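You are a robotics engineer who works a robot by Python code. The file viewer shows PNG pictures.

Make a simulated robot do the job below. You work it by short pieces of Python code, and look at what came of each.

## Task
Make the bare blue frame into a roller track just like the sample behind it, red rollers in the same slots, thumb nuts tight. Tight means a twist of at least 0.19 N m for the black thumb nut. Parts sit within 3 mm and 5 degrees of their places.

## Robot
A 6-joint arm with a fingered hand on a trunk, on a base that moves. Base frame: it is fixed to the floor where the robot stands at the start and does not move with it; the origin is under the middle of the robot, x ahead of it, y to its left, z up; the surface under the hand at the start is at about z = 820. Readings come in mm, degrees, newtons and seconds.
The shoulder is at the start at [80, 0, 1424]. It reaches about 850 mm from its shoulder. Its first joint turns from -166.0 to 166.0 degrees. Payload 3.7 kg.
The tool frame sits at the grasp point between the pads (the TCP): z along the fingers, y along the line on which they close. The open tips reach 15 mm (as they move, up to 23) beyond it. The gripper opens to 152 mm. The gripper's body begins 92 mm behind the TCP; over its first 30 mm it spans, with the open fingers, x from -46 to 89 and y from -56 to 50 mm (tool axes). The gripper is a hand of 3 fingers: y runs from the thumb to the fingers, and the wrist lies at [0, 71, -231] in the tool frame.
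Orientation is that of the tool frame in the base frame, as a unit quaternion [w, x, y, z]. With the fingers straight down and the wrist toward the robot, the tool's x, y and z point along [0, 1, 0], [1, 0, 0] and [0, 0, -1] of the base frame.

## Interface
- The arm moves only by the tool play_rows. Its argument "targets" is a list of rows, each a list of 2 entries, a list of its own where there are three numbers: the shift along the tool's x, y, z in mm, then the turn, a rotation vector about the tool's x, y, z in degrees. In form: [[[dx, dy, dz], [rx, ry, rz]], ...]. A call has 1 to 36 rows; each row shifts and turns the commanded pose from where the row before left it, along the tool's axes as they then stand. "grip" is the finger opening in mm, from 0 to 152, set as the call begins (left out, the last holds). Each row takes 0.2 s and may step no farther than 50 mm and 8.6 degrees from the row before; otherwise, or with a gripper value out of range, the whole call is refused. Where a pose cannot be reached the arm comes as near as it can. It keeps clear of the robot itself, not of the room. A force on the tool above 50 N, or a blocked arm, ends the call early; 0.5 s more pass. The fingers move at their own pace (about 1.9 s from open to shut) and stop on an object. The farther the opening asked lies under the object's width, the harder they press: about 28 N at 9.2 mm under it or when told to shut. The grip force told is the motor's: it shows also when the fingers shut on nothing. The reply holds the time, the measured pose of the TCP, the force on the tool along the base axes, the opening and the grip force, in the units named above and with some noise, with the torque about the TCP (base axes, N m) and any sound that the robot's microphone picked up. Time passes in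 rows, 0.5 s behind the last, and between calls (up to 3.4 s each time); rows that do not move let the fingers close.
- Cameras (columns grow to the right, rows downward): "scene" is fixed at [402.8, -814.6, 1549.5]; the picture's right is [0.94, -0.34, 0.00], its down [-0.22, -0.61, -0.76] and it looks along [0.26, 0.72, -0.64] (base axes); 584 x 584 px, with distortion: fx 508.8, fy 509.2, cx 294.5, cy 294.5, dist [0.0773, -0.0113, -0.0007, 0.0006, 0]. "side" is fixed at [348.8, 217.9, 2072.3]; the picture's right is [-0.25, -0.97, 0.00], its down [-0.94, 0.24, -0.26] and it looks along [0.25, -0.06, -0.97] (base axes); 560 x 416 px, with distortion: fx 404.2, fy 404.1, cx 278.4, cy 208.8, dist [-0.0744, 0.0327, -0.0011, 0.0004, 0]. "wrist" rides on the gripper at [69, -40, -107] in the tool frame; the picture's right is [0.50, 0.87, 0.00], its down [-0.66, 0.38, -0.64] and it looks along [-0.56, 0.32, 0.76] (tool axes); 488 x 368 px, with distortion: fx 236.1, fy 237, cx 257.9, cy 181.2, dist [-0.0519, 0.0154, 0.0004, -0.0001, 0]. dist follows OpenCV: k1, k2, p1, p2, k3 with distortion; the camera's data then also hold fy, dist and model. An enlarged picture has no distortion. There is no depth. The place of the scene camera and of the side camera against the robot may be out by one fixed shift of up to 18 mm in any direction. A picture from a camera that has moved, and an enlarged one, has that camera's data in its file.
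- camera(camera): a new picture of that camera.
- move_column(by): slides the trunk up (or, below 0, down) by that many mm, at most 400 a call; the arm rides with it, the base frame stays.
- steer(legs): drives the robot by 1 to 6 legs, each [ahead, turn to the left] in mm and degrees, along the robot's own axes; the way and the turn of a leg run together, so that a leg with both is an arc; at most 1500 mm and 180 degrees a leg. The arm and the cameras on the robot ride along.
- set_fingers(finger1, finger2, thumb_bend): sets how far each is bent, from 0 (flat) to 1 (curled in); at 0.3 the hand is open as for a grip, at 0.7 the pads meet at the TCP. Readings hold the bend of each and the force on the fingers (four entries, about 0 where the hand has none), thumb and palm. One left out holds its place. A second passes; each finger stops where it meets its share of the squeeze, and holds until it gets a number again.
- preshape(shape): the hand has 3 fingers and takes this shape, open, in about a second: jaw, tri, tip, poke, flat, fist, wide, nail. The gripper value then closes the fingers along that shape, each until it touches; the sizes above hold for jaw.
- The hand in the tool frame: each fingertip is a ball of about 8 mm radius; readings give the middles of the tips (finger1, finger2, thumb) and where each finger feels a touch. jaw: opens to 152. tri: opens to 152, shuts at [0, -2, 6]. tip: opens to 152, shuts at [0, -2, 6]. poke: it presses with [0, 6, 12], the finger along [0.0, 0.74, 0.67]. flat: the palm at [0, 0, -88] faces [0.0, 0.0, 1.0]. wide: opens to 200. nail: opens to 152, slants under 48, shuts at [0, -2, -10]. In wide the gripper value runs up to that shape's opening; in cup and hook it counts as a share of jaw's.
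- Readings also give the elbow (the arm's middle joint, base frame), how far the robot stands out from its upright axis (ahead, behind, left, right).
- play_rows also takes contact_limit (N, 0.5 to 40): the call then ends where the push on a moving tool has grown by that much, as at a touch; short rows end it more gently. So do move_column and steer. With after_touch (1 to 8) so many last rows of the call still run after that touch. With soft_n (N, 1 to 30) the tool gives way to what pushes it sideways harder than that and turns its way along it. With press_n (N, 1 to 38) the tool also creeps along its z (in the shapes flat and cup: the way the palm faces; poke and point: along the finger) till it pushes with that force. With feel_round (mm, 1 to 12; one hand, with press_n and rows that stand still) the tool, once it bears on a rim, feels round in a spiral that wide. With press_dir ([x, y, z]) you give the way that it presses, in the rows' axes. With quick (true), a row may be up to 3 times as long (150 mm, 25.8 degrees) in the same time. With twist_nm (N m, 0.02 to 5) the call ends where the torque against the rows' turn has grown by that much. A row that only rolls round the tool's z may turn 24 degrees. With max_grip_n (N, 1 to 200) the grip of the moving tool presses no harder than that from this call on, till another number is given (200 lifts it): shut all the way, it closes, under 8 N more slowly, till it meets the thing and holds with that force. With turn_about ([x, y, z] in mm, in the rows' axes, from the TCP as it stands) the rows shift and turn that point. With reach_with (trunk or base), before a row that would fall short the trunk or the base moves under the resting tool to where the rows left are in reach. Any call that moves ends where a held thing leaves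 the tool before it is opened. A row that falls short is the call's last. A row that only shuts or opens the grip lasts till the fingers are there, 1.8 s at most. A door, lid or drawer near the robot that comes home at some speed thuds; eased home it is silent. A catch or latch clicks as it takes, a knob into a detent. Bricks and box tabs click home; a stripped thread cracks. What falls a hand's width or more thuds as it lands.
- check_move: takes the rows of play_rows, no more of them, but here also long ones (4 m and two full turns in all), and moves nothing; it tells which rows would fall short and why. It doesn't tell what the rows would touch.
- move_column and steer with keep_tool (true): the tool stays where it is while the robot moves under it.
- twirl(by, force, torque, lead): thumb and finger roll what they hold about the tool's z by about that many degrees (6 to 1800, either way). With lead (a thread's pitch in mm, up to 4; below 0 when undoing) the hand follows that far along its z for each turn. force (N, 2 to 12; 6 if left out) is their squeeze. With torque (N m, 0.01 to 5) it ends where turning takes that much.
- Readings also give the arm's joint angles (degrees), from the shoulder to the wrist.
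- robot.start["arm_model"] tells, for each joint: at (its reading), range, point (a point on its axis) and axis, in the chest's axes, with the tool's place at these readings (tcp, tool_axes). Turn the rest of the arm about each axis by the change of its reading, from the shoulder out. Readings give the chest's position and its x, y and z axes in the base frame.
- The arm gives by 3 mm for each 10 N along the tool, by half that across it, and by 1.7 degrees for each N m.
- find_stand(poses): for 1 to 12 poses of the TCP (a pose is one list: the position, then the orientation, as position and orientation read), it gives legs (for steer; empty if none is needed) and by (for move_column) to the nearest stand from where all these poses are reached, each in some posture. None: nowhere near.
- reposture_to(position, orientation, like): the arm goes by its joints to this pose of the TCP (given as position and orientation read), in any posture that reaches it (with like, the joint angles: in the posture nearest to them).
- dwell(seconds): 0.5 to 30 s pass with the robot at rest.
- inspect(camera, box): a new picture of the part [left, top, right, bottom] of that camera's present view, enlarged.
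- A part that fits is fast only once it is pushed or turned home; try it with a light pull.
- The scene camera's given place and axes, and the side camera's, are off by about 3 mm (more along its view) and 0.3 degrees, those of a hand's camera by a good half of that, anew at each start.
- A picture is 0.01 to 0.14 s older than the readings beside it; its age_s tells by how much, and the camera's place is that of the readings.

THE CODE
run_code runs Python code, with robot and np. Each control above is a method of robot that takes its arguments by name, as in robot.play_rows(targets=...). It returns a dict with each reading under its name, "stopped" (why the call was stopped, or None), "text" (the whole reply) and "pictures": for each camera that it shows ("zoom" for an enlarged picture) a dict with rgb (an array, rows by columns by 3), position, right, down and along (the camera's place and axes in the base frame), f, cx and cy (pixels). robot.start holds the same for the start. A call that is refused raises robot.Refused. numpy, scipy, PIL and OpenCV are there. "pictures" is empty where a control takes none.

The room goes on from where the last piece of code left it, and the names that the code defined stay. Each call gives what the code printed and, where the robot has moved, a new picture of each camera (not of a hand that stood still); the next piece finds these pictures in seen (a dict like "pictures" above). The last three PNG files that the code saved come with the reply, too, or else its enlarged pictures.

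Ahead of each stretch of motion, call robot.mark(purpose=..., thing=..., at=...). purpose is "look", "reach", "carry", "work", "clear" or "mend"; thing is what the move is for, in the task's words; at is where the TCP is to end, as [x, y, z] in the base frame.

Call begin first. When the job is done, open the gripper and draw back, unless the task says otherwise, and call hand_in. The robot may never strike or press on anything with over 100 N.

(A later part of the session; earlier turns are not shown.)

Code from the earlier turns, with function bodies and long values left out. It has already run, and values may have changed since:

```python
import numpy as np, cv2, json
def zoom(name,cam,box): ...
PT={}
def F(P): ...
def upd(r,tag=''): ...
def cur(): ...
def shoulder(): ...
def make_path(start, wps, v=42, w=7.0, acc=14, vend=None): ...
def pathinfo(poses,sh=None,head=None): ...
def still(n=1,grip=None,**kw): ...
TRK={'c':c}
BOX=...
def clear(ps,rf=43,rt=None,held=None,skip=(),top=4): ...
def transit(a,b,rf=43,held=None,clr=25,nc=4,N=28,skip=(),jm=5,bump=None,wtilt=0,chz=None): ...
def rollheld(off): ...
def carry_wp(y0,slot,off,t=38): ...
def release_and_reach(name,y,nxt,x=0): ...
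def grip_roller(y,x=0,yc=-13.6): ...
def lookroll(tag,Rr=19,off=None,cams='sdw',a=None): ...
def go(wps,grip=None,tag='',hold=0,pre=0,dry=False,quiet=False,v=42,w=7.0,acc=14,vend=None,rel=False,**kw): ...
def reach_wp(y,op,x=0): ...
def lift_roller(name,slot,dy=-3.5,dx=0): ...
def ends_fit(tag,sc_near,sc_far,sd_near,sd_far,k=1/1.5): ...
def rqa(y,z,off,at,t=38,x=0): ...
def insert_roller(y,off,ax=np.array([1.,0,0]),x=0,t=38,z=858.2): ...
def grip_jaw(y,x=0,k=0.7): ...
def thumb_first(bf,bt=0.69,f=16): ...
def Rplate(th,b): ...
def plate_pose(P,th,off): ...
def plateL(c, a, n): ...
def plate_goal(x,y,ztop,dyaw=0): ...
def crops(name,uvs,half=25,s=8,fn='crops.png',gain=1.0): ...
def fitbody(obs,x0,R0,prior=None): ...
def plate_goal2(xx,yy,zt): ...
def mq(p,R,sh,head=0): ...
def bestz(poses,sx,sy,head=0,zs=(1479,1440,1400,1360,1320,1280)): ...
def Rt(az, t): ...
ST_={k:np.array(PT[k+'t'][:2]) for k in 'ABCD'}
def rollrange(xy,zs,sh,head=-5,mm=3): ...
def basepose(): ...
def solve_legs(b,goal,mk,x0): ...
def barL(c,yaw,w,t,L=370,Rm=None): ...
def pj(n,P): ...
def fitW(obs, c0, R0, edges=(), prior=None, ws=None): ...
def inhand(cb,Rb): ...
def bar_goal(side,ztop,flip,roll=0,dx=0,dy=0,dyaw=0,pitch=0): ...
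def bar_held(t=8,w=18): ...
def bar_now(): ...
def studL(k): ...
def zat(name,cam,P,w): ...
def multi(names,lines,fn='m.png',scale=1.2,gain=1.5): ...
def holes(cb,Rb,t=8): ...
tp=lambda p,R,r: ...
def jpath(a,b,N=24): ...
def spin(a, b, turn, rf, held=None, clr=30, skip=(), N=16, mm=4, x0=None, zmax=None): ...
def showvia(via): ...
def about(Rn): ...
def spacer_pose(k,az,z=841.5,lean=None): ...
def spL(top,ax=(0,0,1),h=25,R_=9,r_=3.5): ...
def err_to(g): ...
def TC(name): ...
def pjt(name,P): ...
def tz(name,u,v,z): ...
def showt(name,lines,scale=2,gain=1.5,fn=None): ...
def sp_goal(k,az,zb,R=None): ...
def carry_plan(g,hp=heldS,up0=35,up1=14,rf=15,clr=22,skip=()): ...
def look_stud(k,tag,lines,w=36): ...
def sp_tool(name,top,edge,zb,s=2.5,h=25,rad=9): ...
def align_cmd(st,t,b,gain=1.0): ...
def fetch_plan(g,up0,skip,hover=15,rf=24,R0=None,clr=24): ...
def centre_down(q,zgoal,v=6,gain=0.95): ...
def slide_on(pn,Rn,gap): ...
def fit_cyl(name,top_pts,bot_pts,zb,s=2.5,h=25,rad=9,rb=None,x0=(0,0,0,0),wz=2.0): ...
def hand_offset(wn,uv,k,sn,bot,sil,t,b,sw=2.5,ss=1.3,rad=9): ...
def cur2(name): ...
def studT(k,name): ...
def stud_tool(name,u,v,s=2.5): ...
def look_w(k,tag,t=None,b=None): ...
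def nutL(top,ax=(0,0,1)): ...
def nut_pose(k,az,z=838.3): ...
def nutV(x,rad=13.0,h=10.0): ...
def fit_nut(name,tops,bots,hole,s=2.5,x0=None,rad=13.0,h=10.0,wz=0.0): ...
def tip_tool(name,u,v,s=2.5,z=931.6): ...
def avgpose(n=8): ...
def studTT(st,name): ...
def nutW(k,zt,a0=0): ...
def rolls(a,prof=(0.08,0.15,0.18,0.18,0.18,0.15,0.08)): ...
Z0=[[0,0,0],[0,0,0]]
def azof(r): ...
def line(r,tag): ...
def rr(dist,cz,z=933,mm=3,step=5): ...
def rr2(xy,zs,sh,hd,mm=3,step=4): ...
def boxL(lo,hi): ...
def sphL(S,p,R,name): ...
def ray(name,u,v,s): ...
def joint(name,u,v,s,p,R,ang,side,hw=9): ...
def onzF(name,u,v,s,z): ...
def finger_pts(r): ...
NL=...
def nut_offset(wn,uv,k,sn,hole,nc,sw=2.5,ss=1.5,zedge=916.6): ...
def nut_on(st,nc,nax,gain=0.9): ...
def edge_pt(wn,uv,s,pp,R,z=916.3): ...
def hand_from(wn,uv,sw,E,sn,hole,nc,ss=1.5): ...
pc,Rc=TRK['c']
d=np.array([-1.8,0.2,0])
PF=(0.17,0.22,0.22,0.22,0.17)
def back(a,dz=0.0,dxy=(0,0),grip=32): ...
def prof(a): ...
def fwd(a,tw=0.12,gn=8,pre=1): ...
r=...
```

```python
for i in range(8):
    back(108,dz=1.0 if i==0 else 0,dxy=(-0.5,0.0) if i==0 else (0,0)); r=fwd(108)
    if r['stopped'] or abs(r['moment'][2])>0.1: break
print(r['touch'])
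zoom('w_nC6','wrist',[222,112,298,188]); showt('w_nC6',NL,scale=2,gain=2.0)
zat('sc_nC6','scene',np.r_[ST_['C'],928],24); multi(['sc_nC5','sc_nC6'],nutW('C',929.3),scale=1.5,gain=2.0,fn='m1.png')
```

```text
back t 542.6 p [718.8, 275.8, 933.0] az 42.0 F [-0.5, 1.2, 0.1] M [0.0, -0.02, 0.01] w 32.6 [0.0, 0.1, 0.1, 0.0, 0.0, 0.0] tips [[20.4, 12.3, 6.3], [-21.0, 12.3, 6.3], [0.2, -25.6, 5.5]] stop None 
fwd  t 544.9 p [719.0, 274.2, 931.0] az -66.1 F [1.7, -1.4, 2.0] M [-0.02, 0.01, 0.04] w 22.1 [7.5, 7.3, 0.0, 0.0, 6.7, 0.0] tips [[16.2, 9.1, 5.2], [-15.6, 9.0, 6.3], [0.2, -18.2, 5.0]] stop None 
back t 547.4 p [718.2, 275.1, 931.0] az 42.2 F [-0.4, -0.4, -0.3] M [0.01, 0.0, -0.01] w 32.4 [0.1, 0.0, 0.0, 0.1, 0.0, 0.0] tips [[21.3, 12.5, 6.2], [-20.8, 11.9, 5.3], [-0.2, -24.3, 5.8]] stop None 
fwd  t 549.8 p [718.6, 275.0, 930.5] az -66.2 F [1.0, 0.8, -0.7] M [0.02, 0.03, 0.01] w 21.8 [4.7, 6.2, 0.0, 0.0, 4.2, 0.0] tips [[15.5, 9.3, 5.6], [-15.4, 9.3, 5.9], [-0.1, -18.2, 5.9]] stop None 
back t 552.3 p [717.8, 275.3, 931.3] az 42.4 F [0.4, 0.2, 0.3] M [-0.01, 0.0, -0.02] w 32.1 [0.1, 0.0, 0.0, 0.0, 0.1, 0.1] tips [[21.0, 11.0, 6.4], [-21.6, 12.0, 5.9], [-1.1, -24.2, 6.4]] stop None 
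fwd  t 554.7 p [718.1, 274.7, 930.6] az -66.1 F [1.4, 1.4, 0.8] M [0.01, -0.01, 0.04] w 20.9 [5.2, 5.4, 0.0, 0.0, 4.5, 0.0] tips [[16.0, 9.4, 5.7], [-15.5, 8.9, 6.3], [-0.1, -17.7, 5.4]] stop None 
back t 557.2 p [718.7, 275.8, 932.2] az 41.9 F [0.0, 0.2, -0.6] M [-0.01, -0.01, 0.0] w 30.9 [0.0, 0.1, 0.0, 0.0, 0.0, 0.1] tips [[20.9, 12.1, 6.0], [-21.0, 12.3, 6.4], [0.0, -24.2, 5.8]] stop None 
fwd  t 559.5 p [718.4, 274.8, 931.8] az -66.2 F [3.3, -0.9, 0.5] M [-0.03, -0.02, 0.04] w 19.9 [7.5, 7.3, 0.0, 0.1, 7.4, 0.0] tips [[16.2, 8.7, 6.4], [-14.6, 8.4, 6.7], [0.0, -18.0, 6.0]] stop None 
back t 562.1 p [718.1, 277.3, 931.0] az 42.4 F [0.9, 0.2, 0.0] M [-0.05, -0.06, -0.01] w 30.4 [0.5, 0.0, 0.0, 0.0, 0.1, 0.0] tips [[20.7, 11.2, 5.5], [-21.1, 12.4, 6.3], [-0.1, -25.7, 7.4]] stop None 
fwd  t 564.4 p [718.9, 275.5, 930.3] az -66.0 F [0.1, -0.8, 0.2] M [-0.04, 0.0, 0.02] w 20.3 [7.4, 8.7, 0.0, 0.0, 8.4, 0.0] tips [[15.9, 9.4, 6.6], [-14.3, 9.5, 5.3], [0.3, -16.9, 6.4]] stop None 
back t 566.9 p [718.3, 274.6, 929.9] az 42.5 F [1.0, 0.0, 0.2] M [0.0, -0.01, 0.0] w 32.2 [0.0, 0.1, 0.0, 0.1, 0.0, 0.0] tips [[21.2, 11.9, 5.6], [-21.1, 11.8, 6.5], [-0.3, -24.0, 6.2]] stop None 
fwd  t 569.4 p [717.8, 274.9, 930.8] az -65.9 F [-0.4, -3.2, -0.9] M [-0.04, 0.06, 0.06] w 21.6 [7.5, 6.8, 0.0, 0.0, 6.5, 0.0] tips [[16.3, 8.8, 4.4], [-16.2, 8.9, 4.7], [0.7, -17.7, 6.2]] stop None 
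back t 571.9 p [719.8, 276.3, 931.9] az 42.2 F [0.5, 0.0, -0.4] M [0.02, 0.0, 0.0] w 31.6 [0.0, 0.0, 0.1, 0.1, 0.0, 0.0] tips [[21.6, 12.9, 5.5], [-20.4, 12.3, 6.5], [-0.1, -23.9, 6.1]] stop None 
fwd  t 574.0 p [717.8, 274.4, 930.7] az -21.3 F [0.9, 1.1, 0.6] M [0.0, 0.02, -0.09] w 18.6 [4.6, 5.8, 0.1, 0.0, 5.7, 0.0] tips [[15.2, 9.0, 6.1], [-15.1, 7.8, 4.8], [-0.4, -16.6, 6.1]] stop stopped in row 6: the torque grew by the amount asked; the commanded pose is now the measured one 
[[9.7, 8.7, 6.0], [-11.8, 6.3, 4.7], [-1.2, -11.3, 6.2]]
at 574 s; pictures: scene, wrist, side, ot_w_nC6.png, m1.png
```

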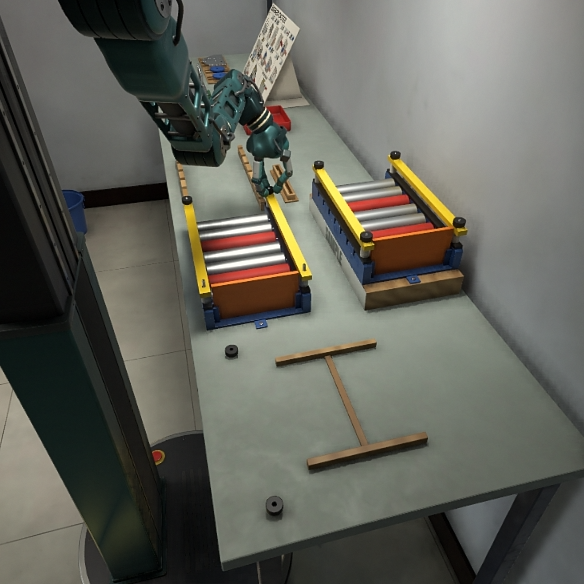

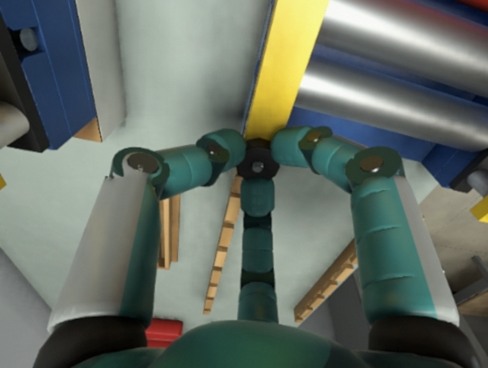

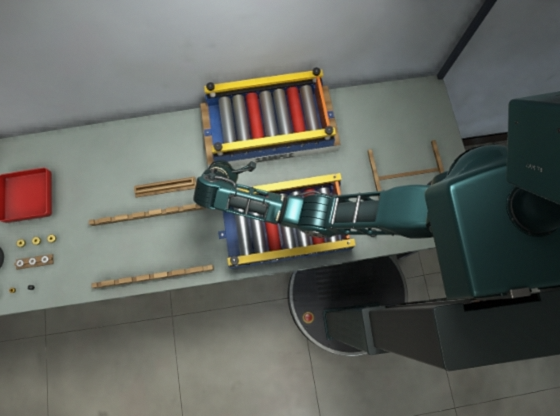

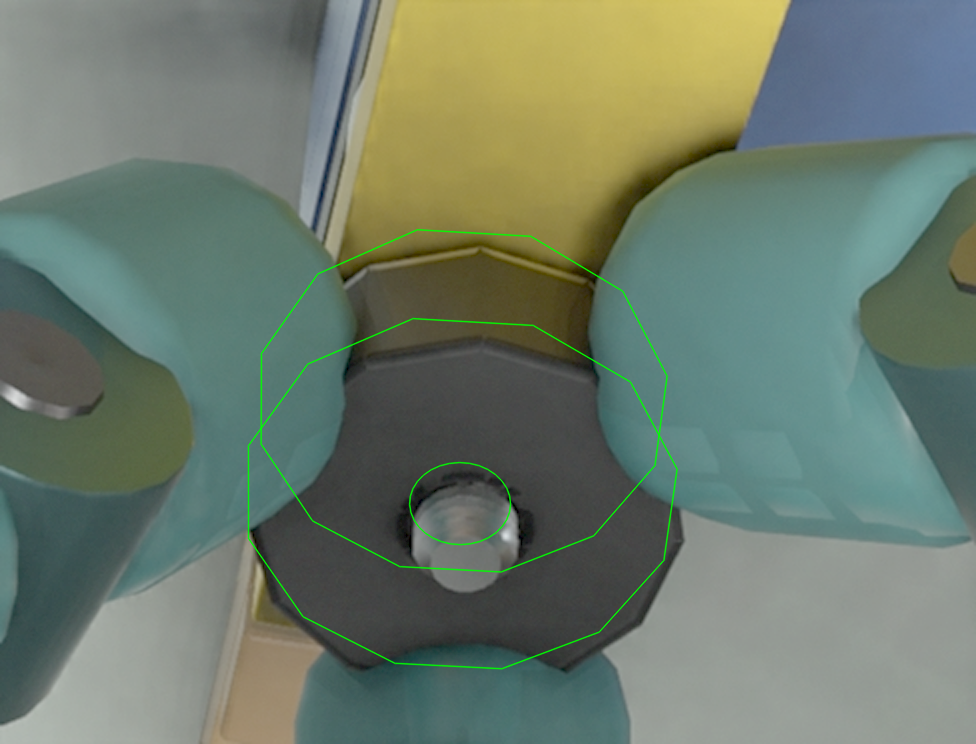

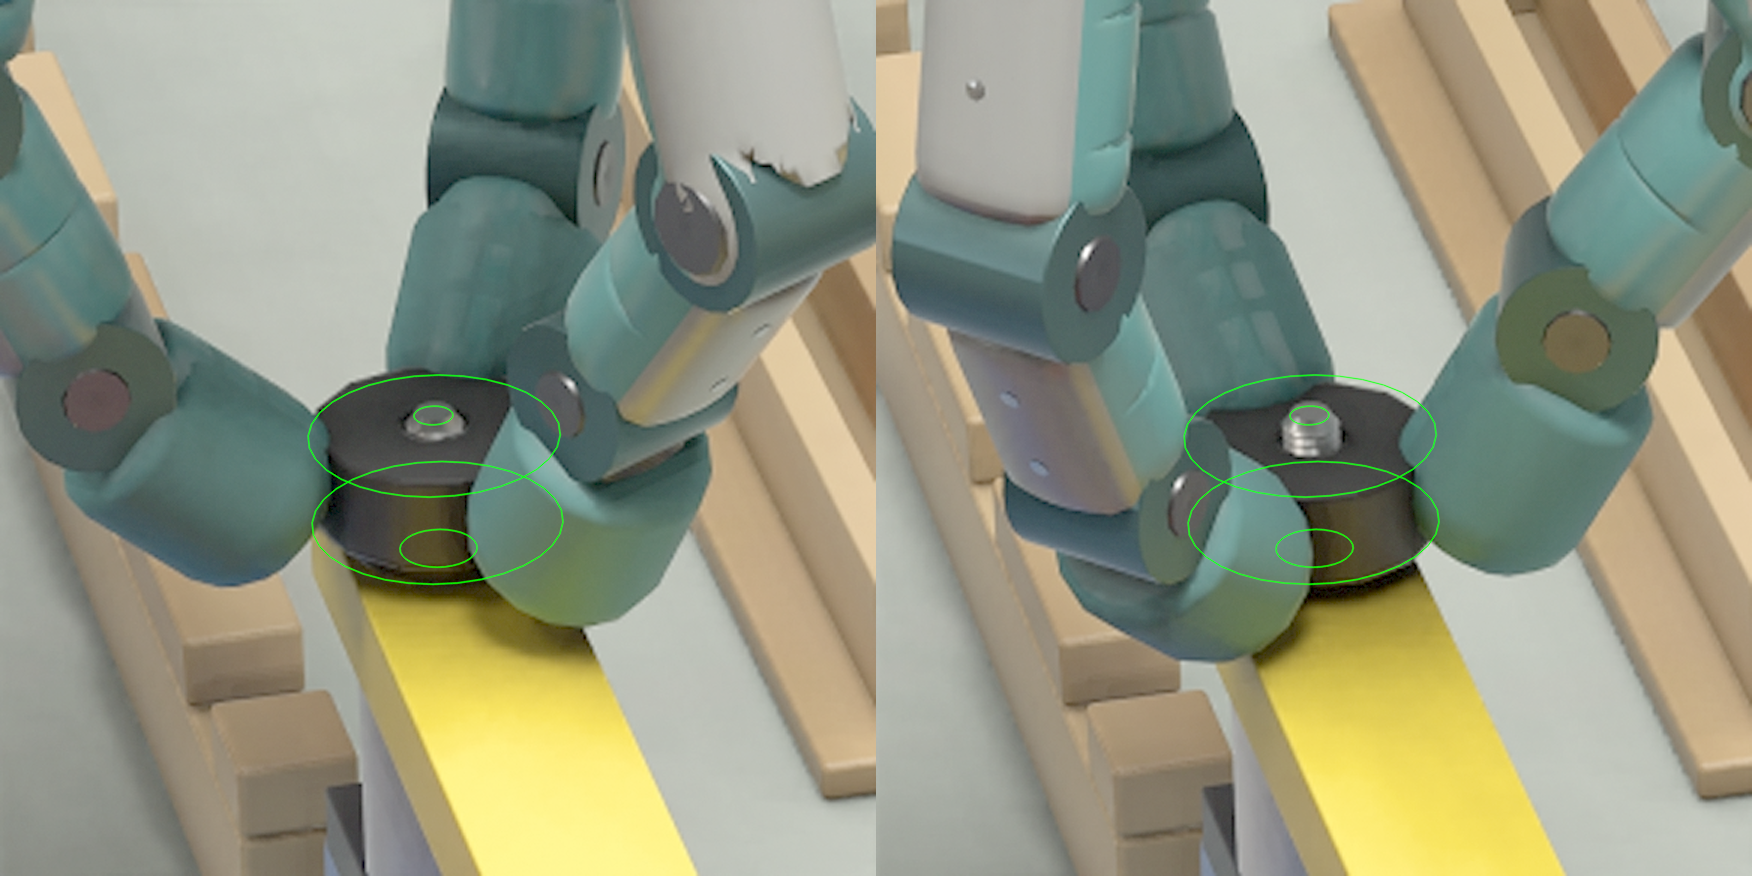

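```python
def tighten(maxdeg,target=0.29):
    r=upd(robot.play_rows(targets=[[[0,0,0],[0,0,1.5]]]*2+[Z0],grip=0,max_grip_n=18)); line(r,'grip'); m0=r['moment'][2]
    r=upd(robot.play_rows(targets=[[[0,0,0],[0,0,2.0]]]*int((maxdeg-3)//2),twist_nm=float(np.clip(target-m0,0.1,0.36)))); line(r,'tight'); print(r['touch'],r.get('sound')); return r
r=tighten(44)
zoom('w_nC7','wrist',[222,112,298,188]); showt('w_nC7',NL,scale=2,gain=2.0)
```

```text
grip t 575.9 p [719.7, 274.0, 930.6] az -24.0 F [0.3, 2.5, -0.1] M [0.02, -0.02, 0.11] w 18.8 [13.2, 16.7, 0.1, 0.0, 12.2, 0.0] tips [[13.2, 8.9, 5.4], [-12.7, 7.9, 4.2], [0.7, -13.4, 4.9]] stop None 
tight t 580.0 p [719.1, 277.4, 929.0] az -39.4 F [-2.2, 3.2, -0.5] M [-0.09, -0.01, 0.25] w 18.8 [10.6, 17.4, 0.0, 0.0, 15.6, 0.1] tips [[13.2, 8.9, 5.4], [-11.7, 6.9, 4.0], [0.1, -14.5, 6.2]] stop stopped in row 9: the torque grew by the amount asked; the commanded pose is now the measured one 
[[9.9, 5.8, 5.1], [-10.3, 5.1, 4.3], [0.1, -12.4, 6.2]] None
at 580 s; pictures: scene, wrist, side, ot_w_nC7.png
```

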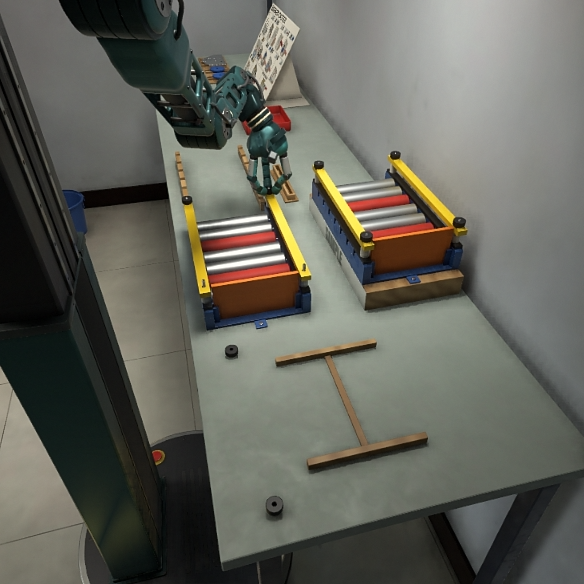

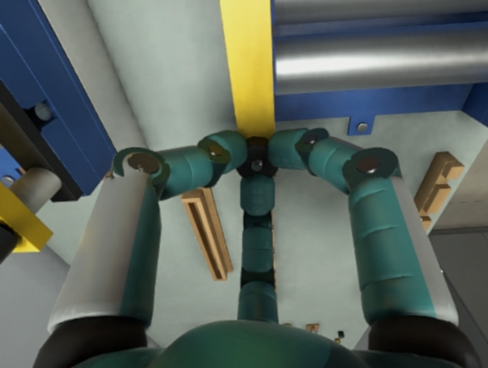

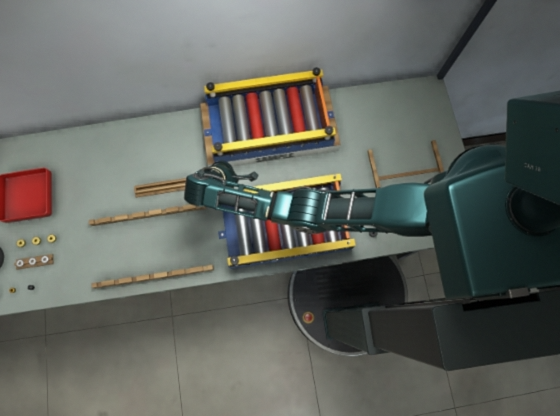

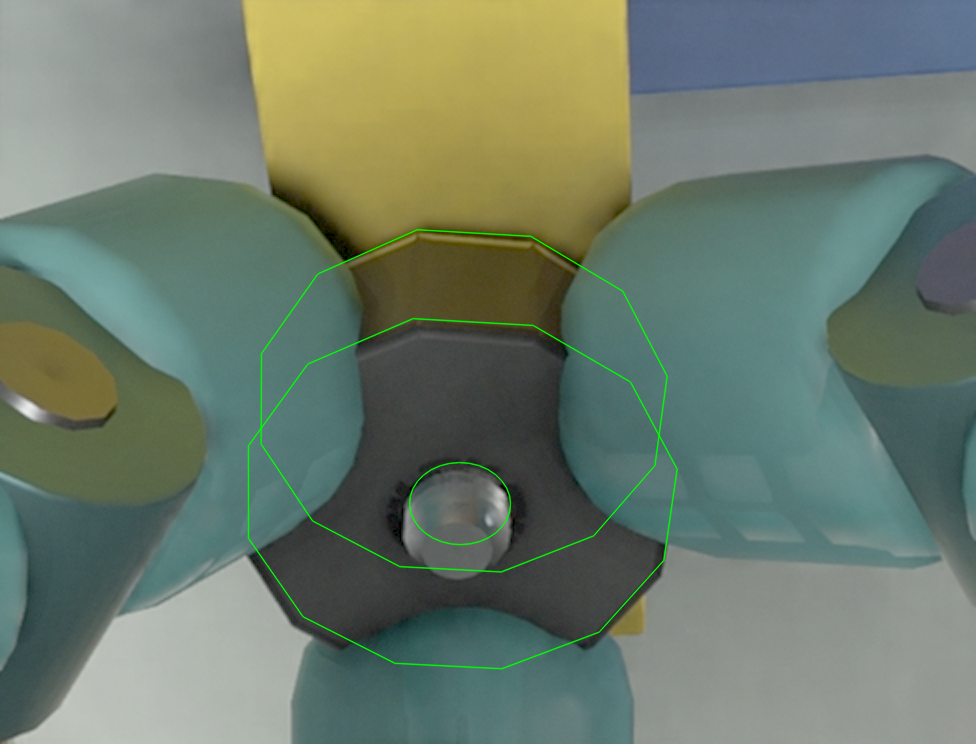

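```python
fC=F(np.r_[ST_['C'],0]); BOX['nutC']=([fC[0]-13,fC[1]-13,916],[fC[0]+13,fC[1]+13,930])
p,R=cur()
robot.mark(purpose='clear',thing='black thumb nut',at=[float(p[0]),float(p[1]),float(p[2]+47)])
r=upd(robot.play_rows(targets=[Z0],grip=36,max_grip_n=7)); line(r,'open')
r=upd(robot.move_column(by=47)); line(r,'up')
zat('sc_nC8','scene',np.r_[ST_['C'],928],24); multi(['sc_nC8'],nutW('C',929.3),scale=1.5,gain=2.0,fn='m1.png')
robot.mark(purpose='reach',thing='black thumb nut',at=[float(v) for v in nut_pose('N4',-90)[0]])
r=upd(robot.steer(legs=[[-195,0]])); line(r,'drive'); TRK['c']=cur(); sh,hd=shoulder(); print(sh,hd)
print('B',rr2(np.array(ST_['B']),(930,937),sh,hd,mm=2.5,step=2),'N4',rr2(PT['N4'][:2],(837,880),sh,hd))
```

```text
open t 582.0 p [717.5, 274.0, 930.6] az -39.9 F [-0.3, 1.0, 0.3] M [0.01, 0.0, 0.01] w 36.2 [0.0, 0.0, 0.0, 0.0, 0.0, 0.0] tips [[23.2, 13.9, 5.4], [-22.9, 13.4, 6.6], [0.1, -26.7, 5.5]] stop None 
up t 583.2 p [717.5, 275.5, 975.1] az -39.9 F [0.3, 0.1, 0.2] M [0.0, 0.0, 0.0] w 36.2 [0.0, 0.0, 0.0, 0.1, 0.0, 0.0] tips [[23.2, 13.9, 5.4], [-22.9, 13.4, 6.6], [0.1, -26.7, 5.5]] stop None 
drive t 584.9 p [533.2, 297.8, 975.3] az -40.5 F [-0.2, -0.5, 0.8] M [-0.02, 0.04, 0.04] w 36.2 [0.0, 0.0, 0.1, 0.0, 0.0, 0.1] tips [[23.2, 13.9, 5.4], [-22.9, 13.4, 6.6], [0.1, -26.7, 5.5]] stop None 
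[ 245.62  -99.49 1477.92] -7.978575875349179
B [(-122, -4, '-'), (14, 134, '+')] N4 [(-140, -64, '-'), (-48, 32, '+')]
at 585 s; pictures: scene, wrist, side, m1.png
```

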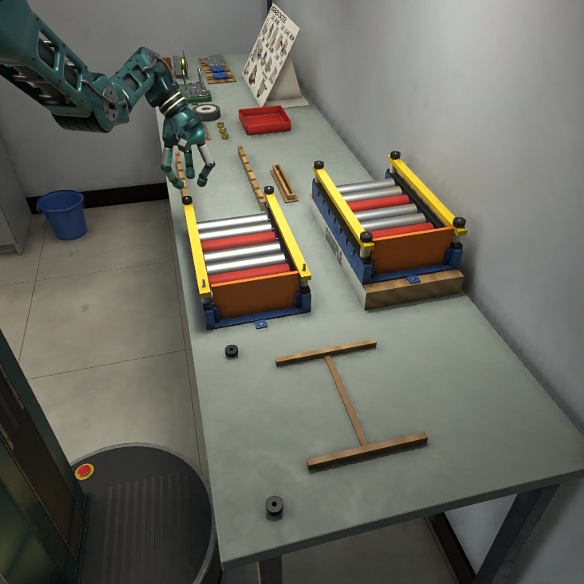

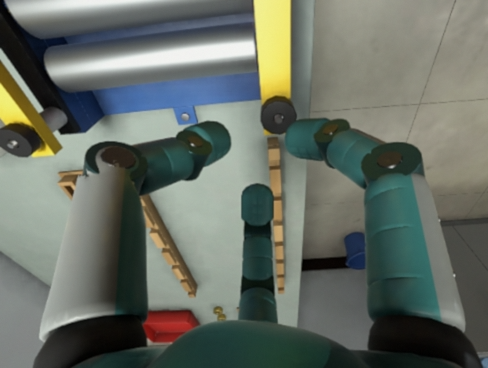

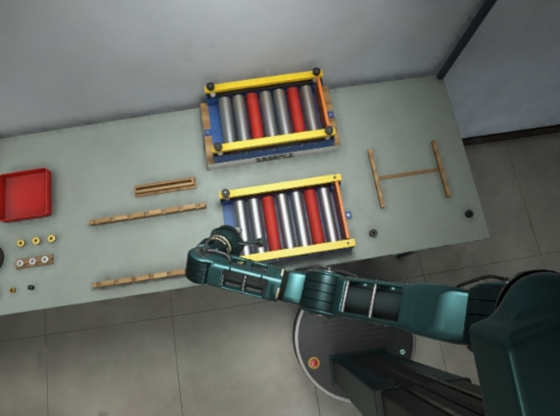

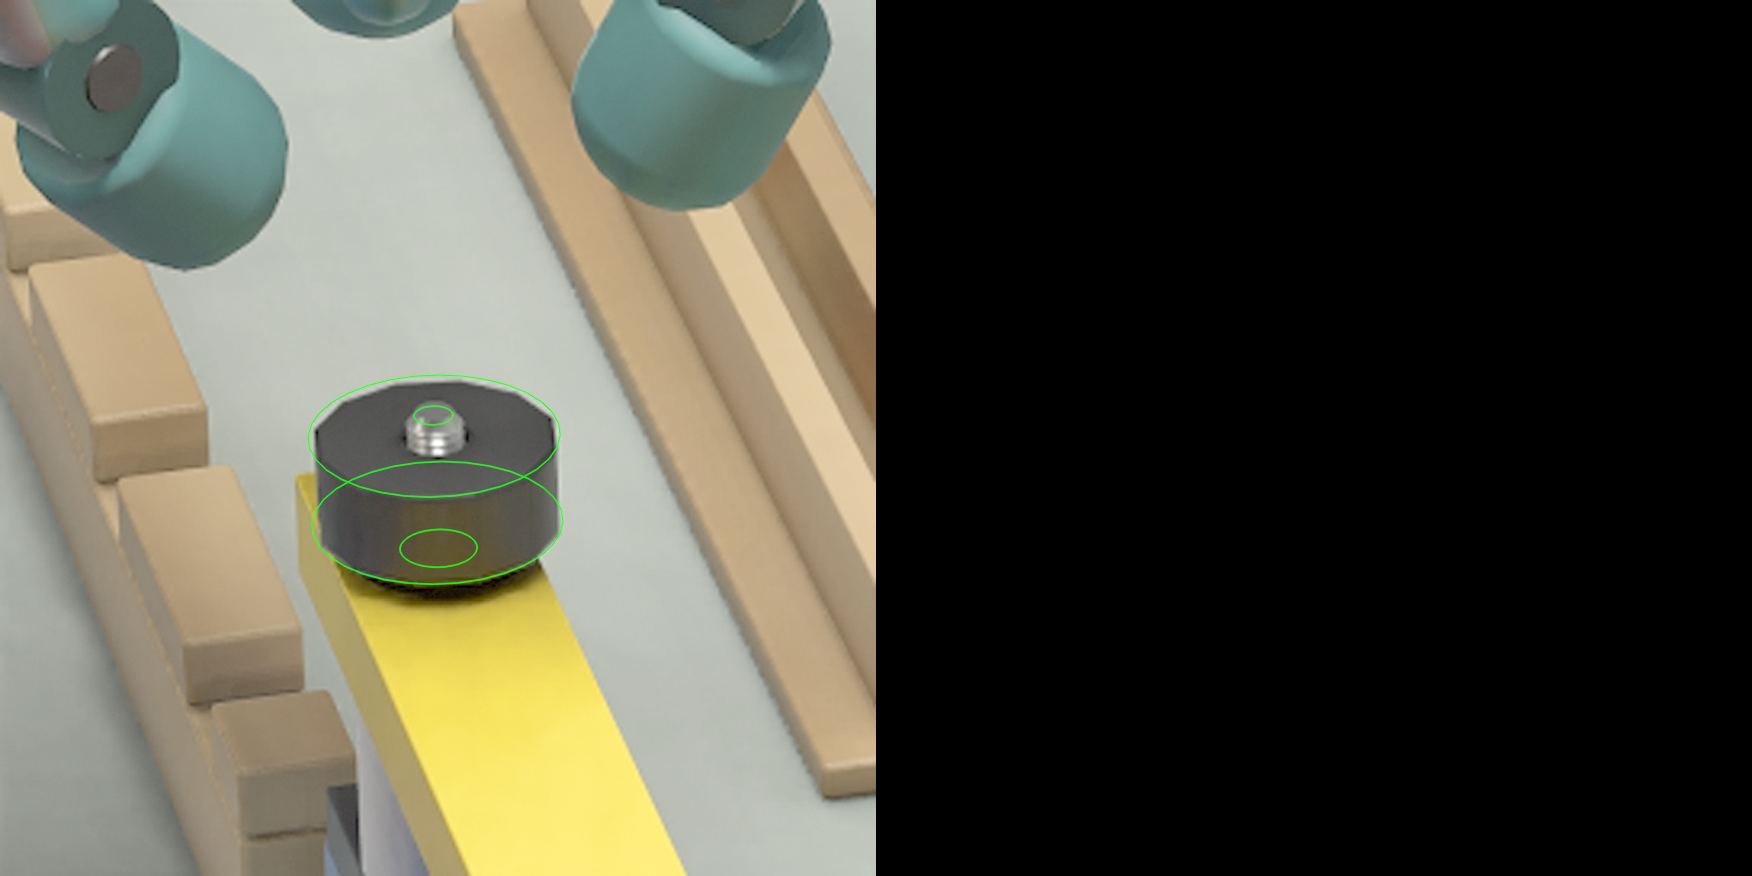

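```python
g=nut_pose('N4',-76,837.6); a=TRK['c']; b=(g[0]+[0,0,50],g[1])
via=transit(a,b,rf=27,clr=28,skip=('N4',)); showvia(via)
wp=[(v_[0],v_[1],30) for v_ in via]+[(b[0],b[1],15),(g[0]+[0,0,18],g[1])]
ps=make_path(a,wp,v=48); print(pathinfo(ps),clear(ps[:-2],rf=27,skip=('N4',),top=5),clear([g],rf=27,skip=('N4','table'),top=2))
assert clear(ps[:-2],rf=27,skip=('N4',),top=1)[0][1][0]>18
r=go(wp,v=48,hold=3)
zoom('w_n4a','wrist',[216,102,300,186]); p_,R_=cur2('w_n4a'); t_=R_.T@(PT['N4']-p_); print(t_,p_); showt('w_n4a',nutL(t_,(0,0,-1)),scale=2.5,gain=1.6)
```

```text
[547. 246. 969.] -43 [-0.04 -0.01 -1.  ] 12.1 [ -65.   32.    0.   65.  -39. -103.  -87.]
[561. 193. 967.] -46 [-0.08 -0.02 -1.  ] 9.8 [ -59.   27.    0.   73.  -38. -105.  -93.]
[572. 138. 967.] -49 [-0.12 -0.02 -0.99] 8.5 [ -52.   22.    0.   80.  -38. -106.  -99.]
[581.  81. 967.] -52 [-0.15 -0.01 -0.99] 8.3 [ -44.   19.    0.   86.  -38. -107. -105.]
[587.  24. 966.] -55 [-0.17 -0.01 -0.99] 9.1 [ -36.   15.    0.   91.  -37. -106. -111.]
[588. -34. 964.] -58 [-0.18  0.   -0.98] 11.1 [ -28.   12.    0.   95.  -37. -104. -116.]
[584. -91. 959.] -61 [-0.18  0.01 -0.98] 14.3 [ -19.   10.    0.   98.  -36. -101. -121.]
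[ 577. -149.  952.] -63 [-0.18  0.01 -0.98] 18.9 [ -10.    8.    0.   99.  -35.  -96. -125.]
[ 567. -206.  942.] -66 [-0.16  0.02 -0.99] 24.9 [   0.    6.    0.   99.  -33.  -90. -130.]
[ 553. -263.  930.] -68 [-0.14  0.02 -0.99] 32.4 [  10.    5.    0.   97.  -31.  -83. -134.]
[ 537. -320.  916.] -71 [-0.1   0.01 -0.99] 34.0 [  20.    5.    0.   94.  -29.  -74. -138.]
[ 519. -375.  902.] -73 [-0.06  0.01 -1.  ] 29.7 [  30.    7.    0.   89.  -25.  -66. -142.]
n=20 margin 8.2 at row 5 q=[ -45.   19.    0.   86.  -38. -107. -105.] maxstep 8 [('plate', (28.9, 8, 23)), ('nutD', (29.8, 0, 11)), ('studD', (30.1, 0, 11)), ('railN', (39.2, 2, 11)), ('table', (51.8, 17, 23))] [('hrack', (24.4, 0, 19)), ('N1', (260.7, 0, 15))]
t 589.6 stop None | p [ 487.8 -458.2  857.5] F() [ -60.99 -586.    857.5 ] thumb az -75.64 z [0.0037, 0.0025, -1.0] | force [0.4, -1.2, 0.0] M [0.03, 0.01, -0.02] | w 36.2 gf 0.1 [0.0, 0.1, 0.0, 0.0, 0.0, 0.0] tips [[23.2, 13.9, 5.4], [-22.9, 13.4, 6.6], [0.1, -26.7, 5.5]] q [43.8, 13.5, 0.0, 69.7, -20.4, -47.4, -147.1] chest [161.8, -89.8, 1478.6]
   n 23 stop None err [-1.93  0.59  1.9 ] rot err [ 0.14 -0.21  0.36] | vs cmd [-1.93  0.59  1.9 ]
[-1.61 -1.12 21.16] [ 487.79 -458.14  855.52]
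at 590 s; pictures: scene, wrist, side, ot_w_n4a.png
```

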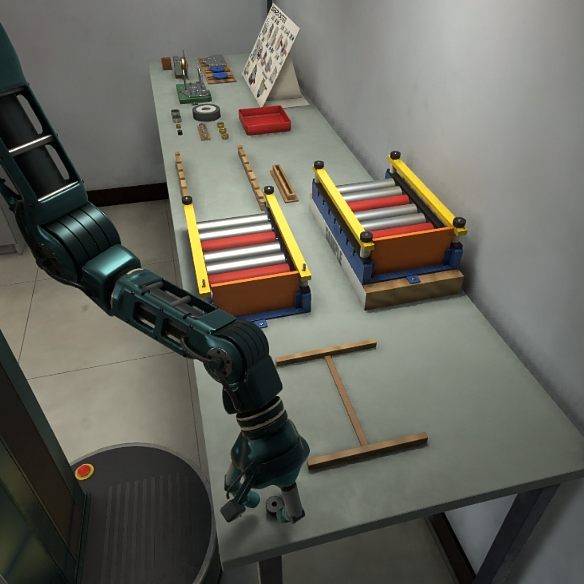

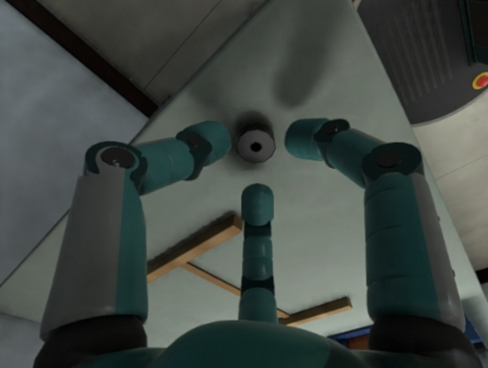

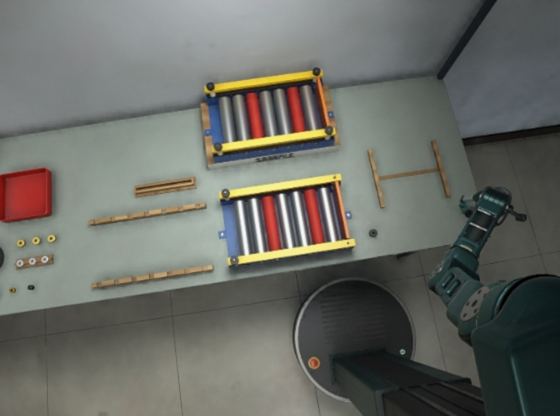

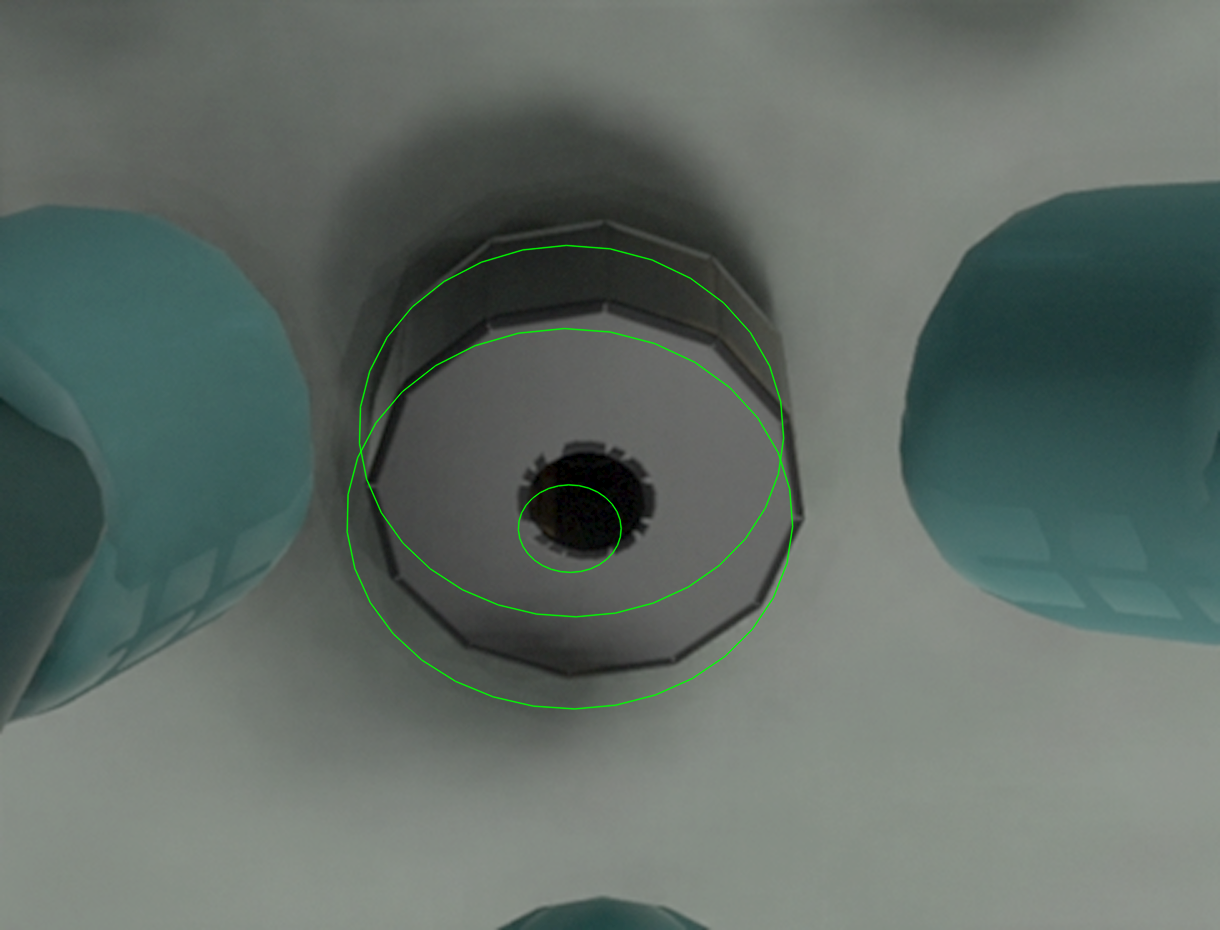

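```python
nc,nax,NL=fit_nut('w_n4a',[(606,302),(718,338),(790,416),(803,519),(761,605),(675,663),(570,677),(466,646),(395,579),(370,485),(402,392),(488,323)],[(606,221),(711,256),(490,240)],[(587,501)],x0=(0,0,22))
q_=tz('w_n4a',(587+.5)/2.5-.5,(501+.5)/2.5-.5,22.3); print(q_)
pc,Rc=TRK['c']; d=Rc@np.array([q_[0],q_[1],0])*0.8
r=go([(pc+d+[0,0,-5],Rc,2),(pc+d+[0,0,-19.0],Rc)],v=7,acc=5,hold=1)
zoom('w_n4b','wrist',[222,112,298,188]); print(cur2('w_n4b')[0]); showt('w_n4b',nutL([0,0,3.2],(0,0,-1)),scale=2,gain=1.8)
```

```text
top [-1.2  -0.18 24.43] axis [-0.  -0.7] collar bottom [-1.2  -0.34 37.43] rms px 0.53
[-0.08 -0.82 22.3 ]
t 590.7 stop None | p [ 490.5 -457.4  837.2] F() [ -58.38 -584.96  837.2 ] thumb az -75.86 z [0.004, 0.0005, -1.0] | force [0.3, 0.1, 0.3] M [0.0, -0.01, 0.03] | w 36.2 gf 0.1 [0.0, 0.0, 0.1, 0.0, 0.0, 0.1] tips [[23.2, 13.9, 5.4], [-22.9, 13.4, 6.6], [0.1, -26.7, 5.5]] q [43.6, 14.9, 0.0, 63.0, -22.8, -42.8, -143.4] chest [161.8, -89.4, 1478.6]
   n 5 stop None err [0.55 2.01 0.6 ] rot err [ 0.03 -0.23  0.14] | vs cmd [0.55 2.01 0.6 ]
[ 490.45 -457.06  836.14]
at 591 s; pictures: scene, wrist, side, ot_w_n4b.png
```

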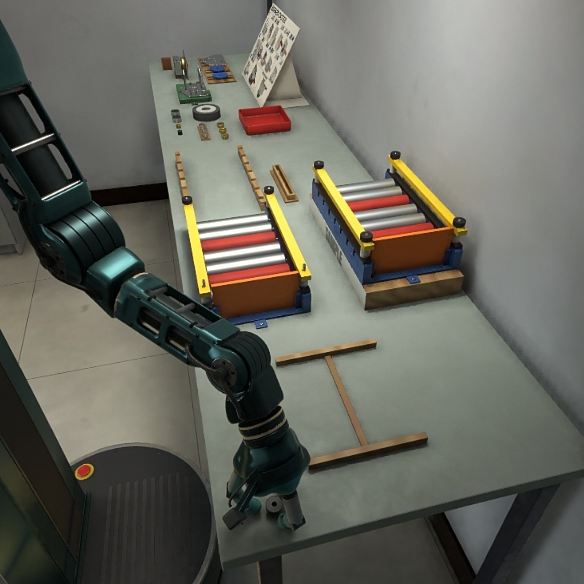

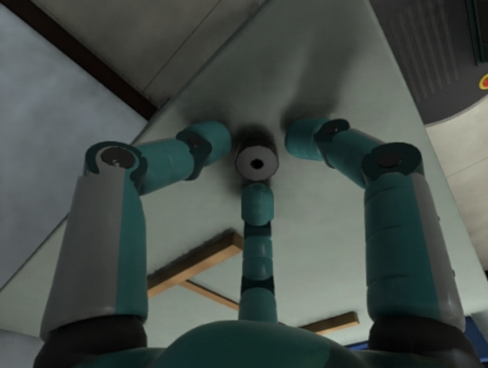

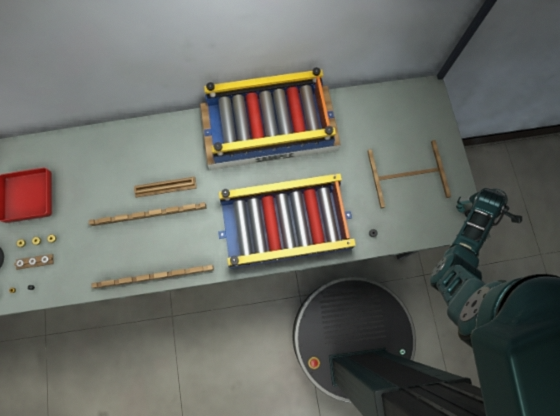

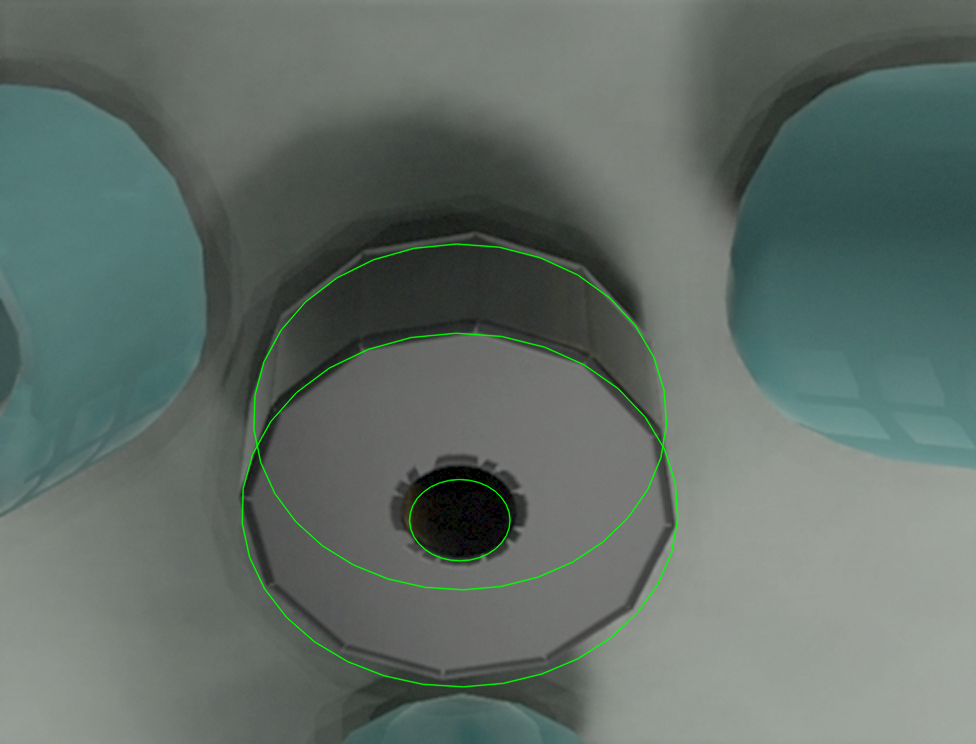

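```python
r=still(3,grip=15,max_grip_n=7); print(r['touch'])
assert r['touch'] and all(t is not None for t in r['touch']) and min(r['finger forces'][i] for i in (0,1,4))>2
SO=np.array([0.6,-0.3,16.2]); heldN=np.array([[0.6,-0.3,8.5,13.]])
g=sp_goal('B',-7,931.6+9)
wp=carry_plan(g,hp=heldN,up0=36,up1=14,rf=19,clr=26,skip=('N4',)); wp=[(TRK['c'][0]+[0,0,14],TRK['c'][1],5,8)]+wp[:-1]+[(g[0],g[1],0,8)]
ps=make_path(TRK['c'],wp); cl=clear(ps[2:-3],rf=19,held=heldN,skip=('N4',),top=5); print(pathinfo(ps),cl); assert cl[0][1][0]>10
robot.mark(purpose='carry',thing='black thumb nut',at=[float(v) for v in sp_goal('B',-7,920.3)[0]])
r=go(wp,hold=6); print(r['touch']); BOX.pop('N4')
zoom('w_nB1','wrist',[222,112,298,188]); print(cur2('w_nB1')[0]); showt('w_nB1',[],scale=2.5,gain=2.0)
zat('sc_nB1','scene',np.r_[ST_['B'],938],24); multi(['sc_nB1'],studL('B'),scale=1.5,gain=2.0,fn='m1.png')
```

```text
t 592.1 stop None | p [ 490.5 -457.5  837.3] F() [ -58.37 -585.06  837.3 ] thumb az -75.86 z [0.004, 0.0005, -1.0] | force [-0.8, 0.1, -0.5] M [-0.03, -0.01, -0.04] | w 21.7 gf 6.9 [5.5, 6.4, 0.0, 0.0, 5.4, 0.0] tips [[15.2, 8.6, 6.0], [-16.2, 8.7, 5.7], [0.0, -17.3, 6.1]] q [43.6, 14.9, 0.0, 63.0, -22.8, -42.8, -143.4] chest [161.9, -89.6, 1478.6]
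[[8.5, 6.9, 6.0], [-11.3, 5.5, 6.2], [-1.1, -12.1, 4.8]]
n=16 margin 8.1 at row 14 q=[ -16.   14.    0.   91.  -11.  -67. -164.] maxstep 7 [('studB', (31.4, 10, 23)), ('table', (32.2, 0, 41)), ('railF', (35.7, 10, 41)), ('plate', (39.1, 10, 23)), ('hrack', (40.3, 1, 23))]
t 597.0 stop None | p [684.6 -51.7 959.1] F() [  97.86 -163.23  959.1 ] thumb az -6.89 z [0.0015, 0.0013, -1.0] | force [0.1, -0.3, -0.8] M [0.01, 0.0, -0.01] | w 23.1 gf 7.2 [5.1, 7.1, 0.0, 0.0, 5.6, 0.1] tips [[15.1, 9.1, 6.1], [-16.6, 9.8, 4.8], [1.0, -18.1, 5.4]] q [-16.6, 13.8, 0.0, 91.5, -10.6, -66.6, -163.7] chest [161.9, -89.5, 1478.6]
   n 22 stop None err [-2.75  1.64  2.3 ] rot err [ 0.08 -0.09  0.11] | vs cmd [-2.75  1.64  2.3 ]
[[10.2, 7.9, 5.3], [-10.5, 6.4, 4.8], [-1.0, -11.9, 4.5]]
[681.56 -49.7  957.51]
at 597 s; pictures: scene, wrist, side, ot_w_nB1.png, m1.png
```

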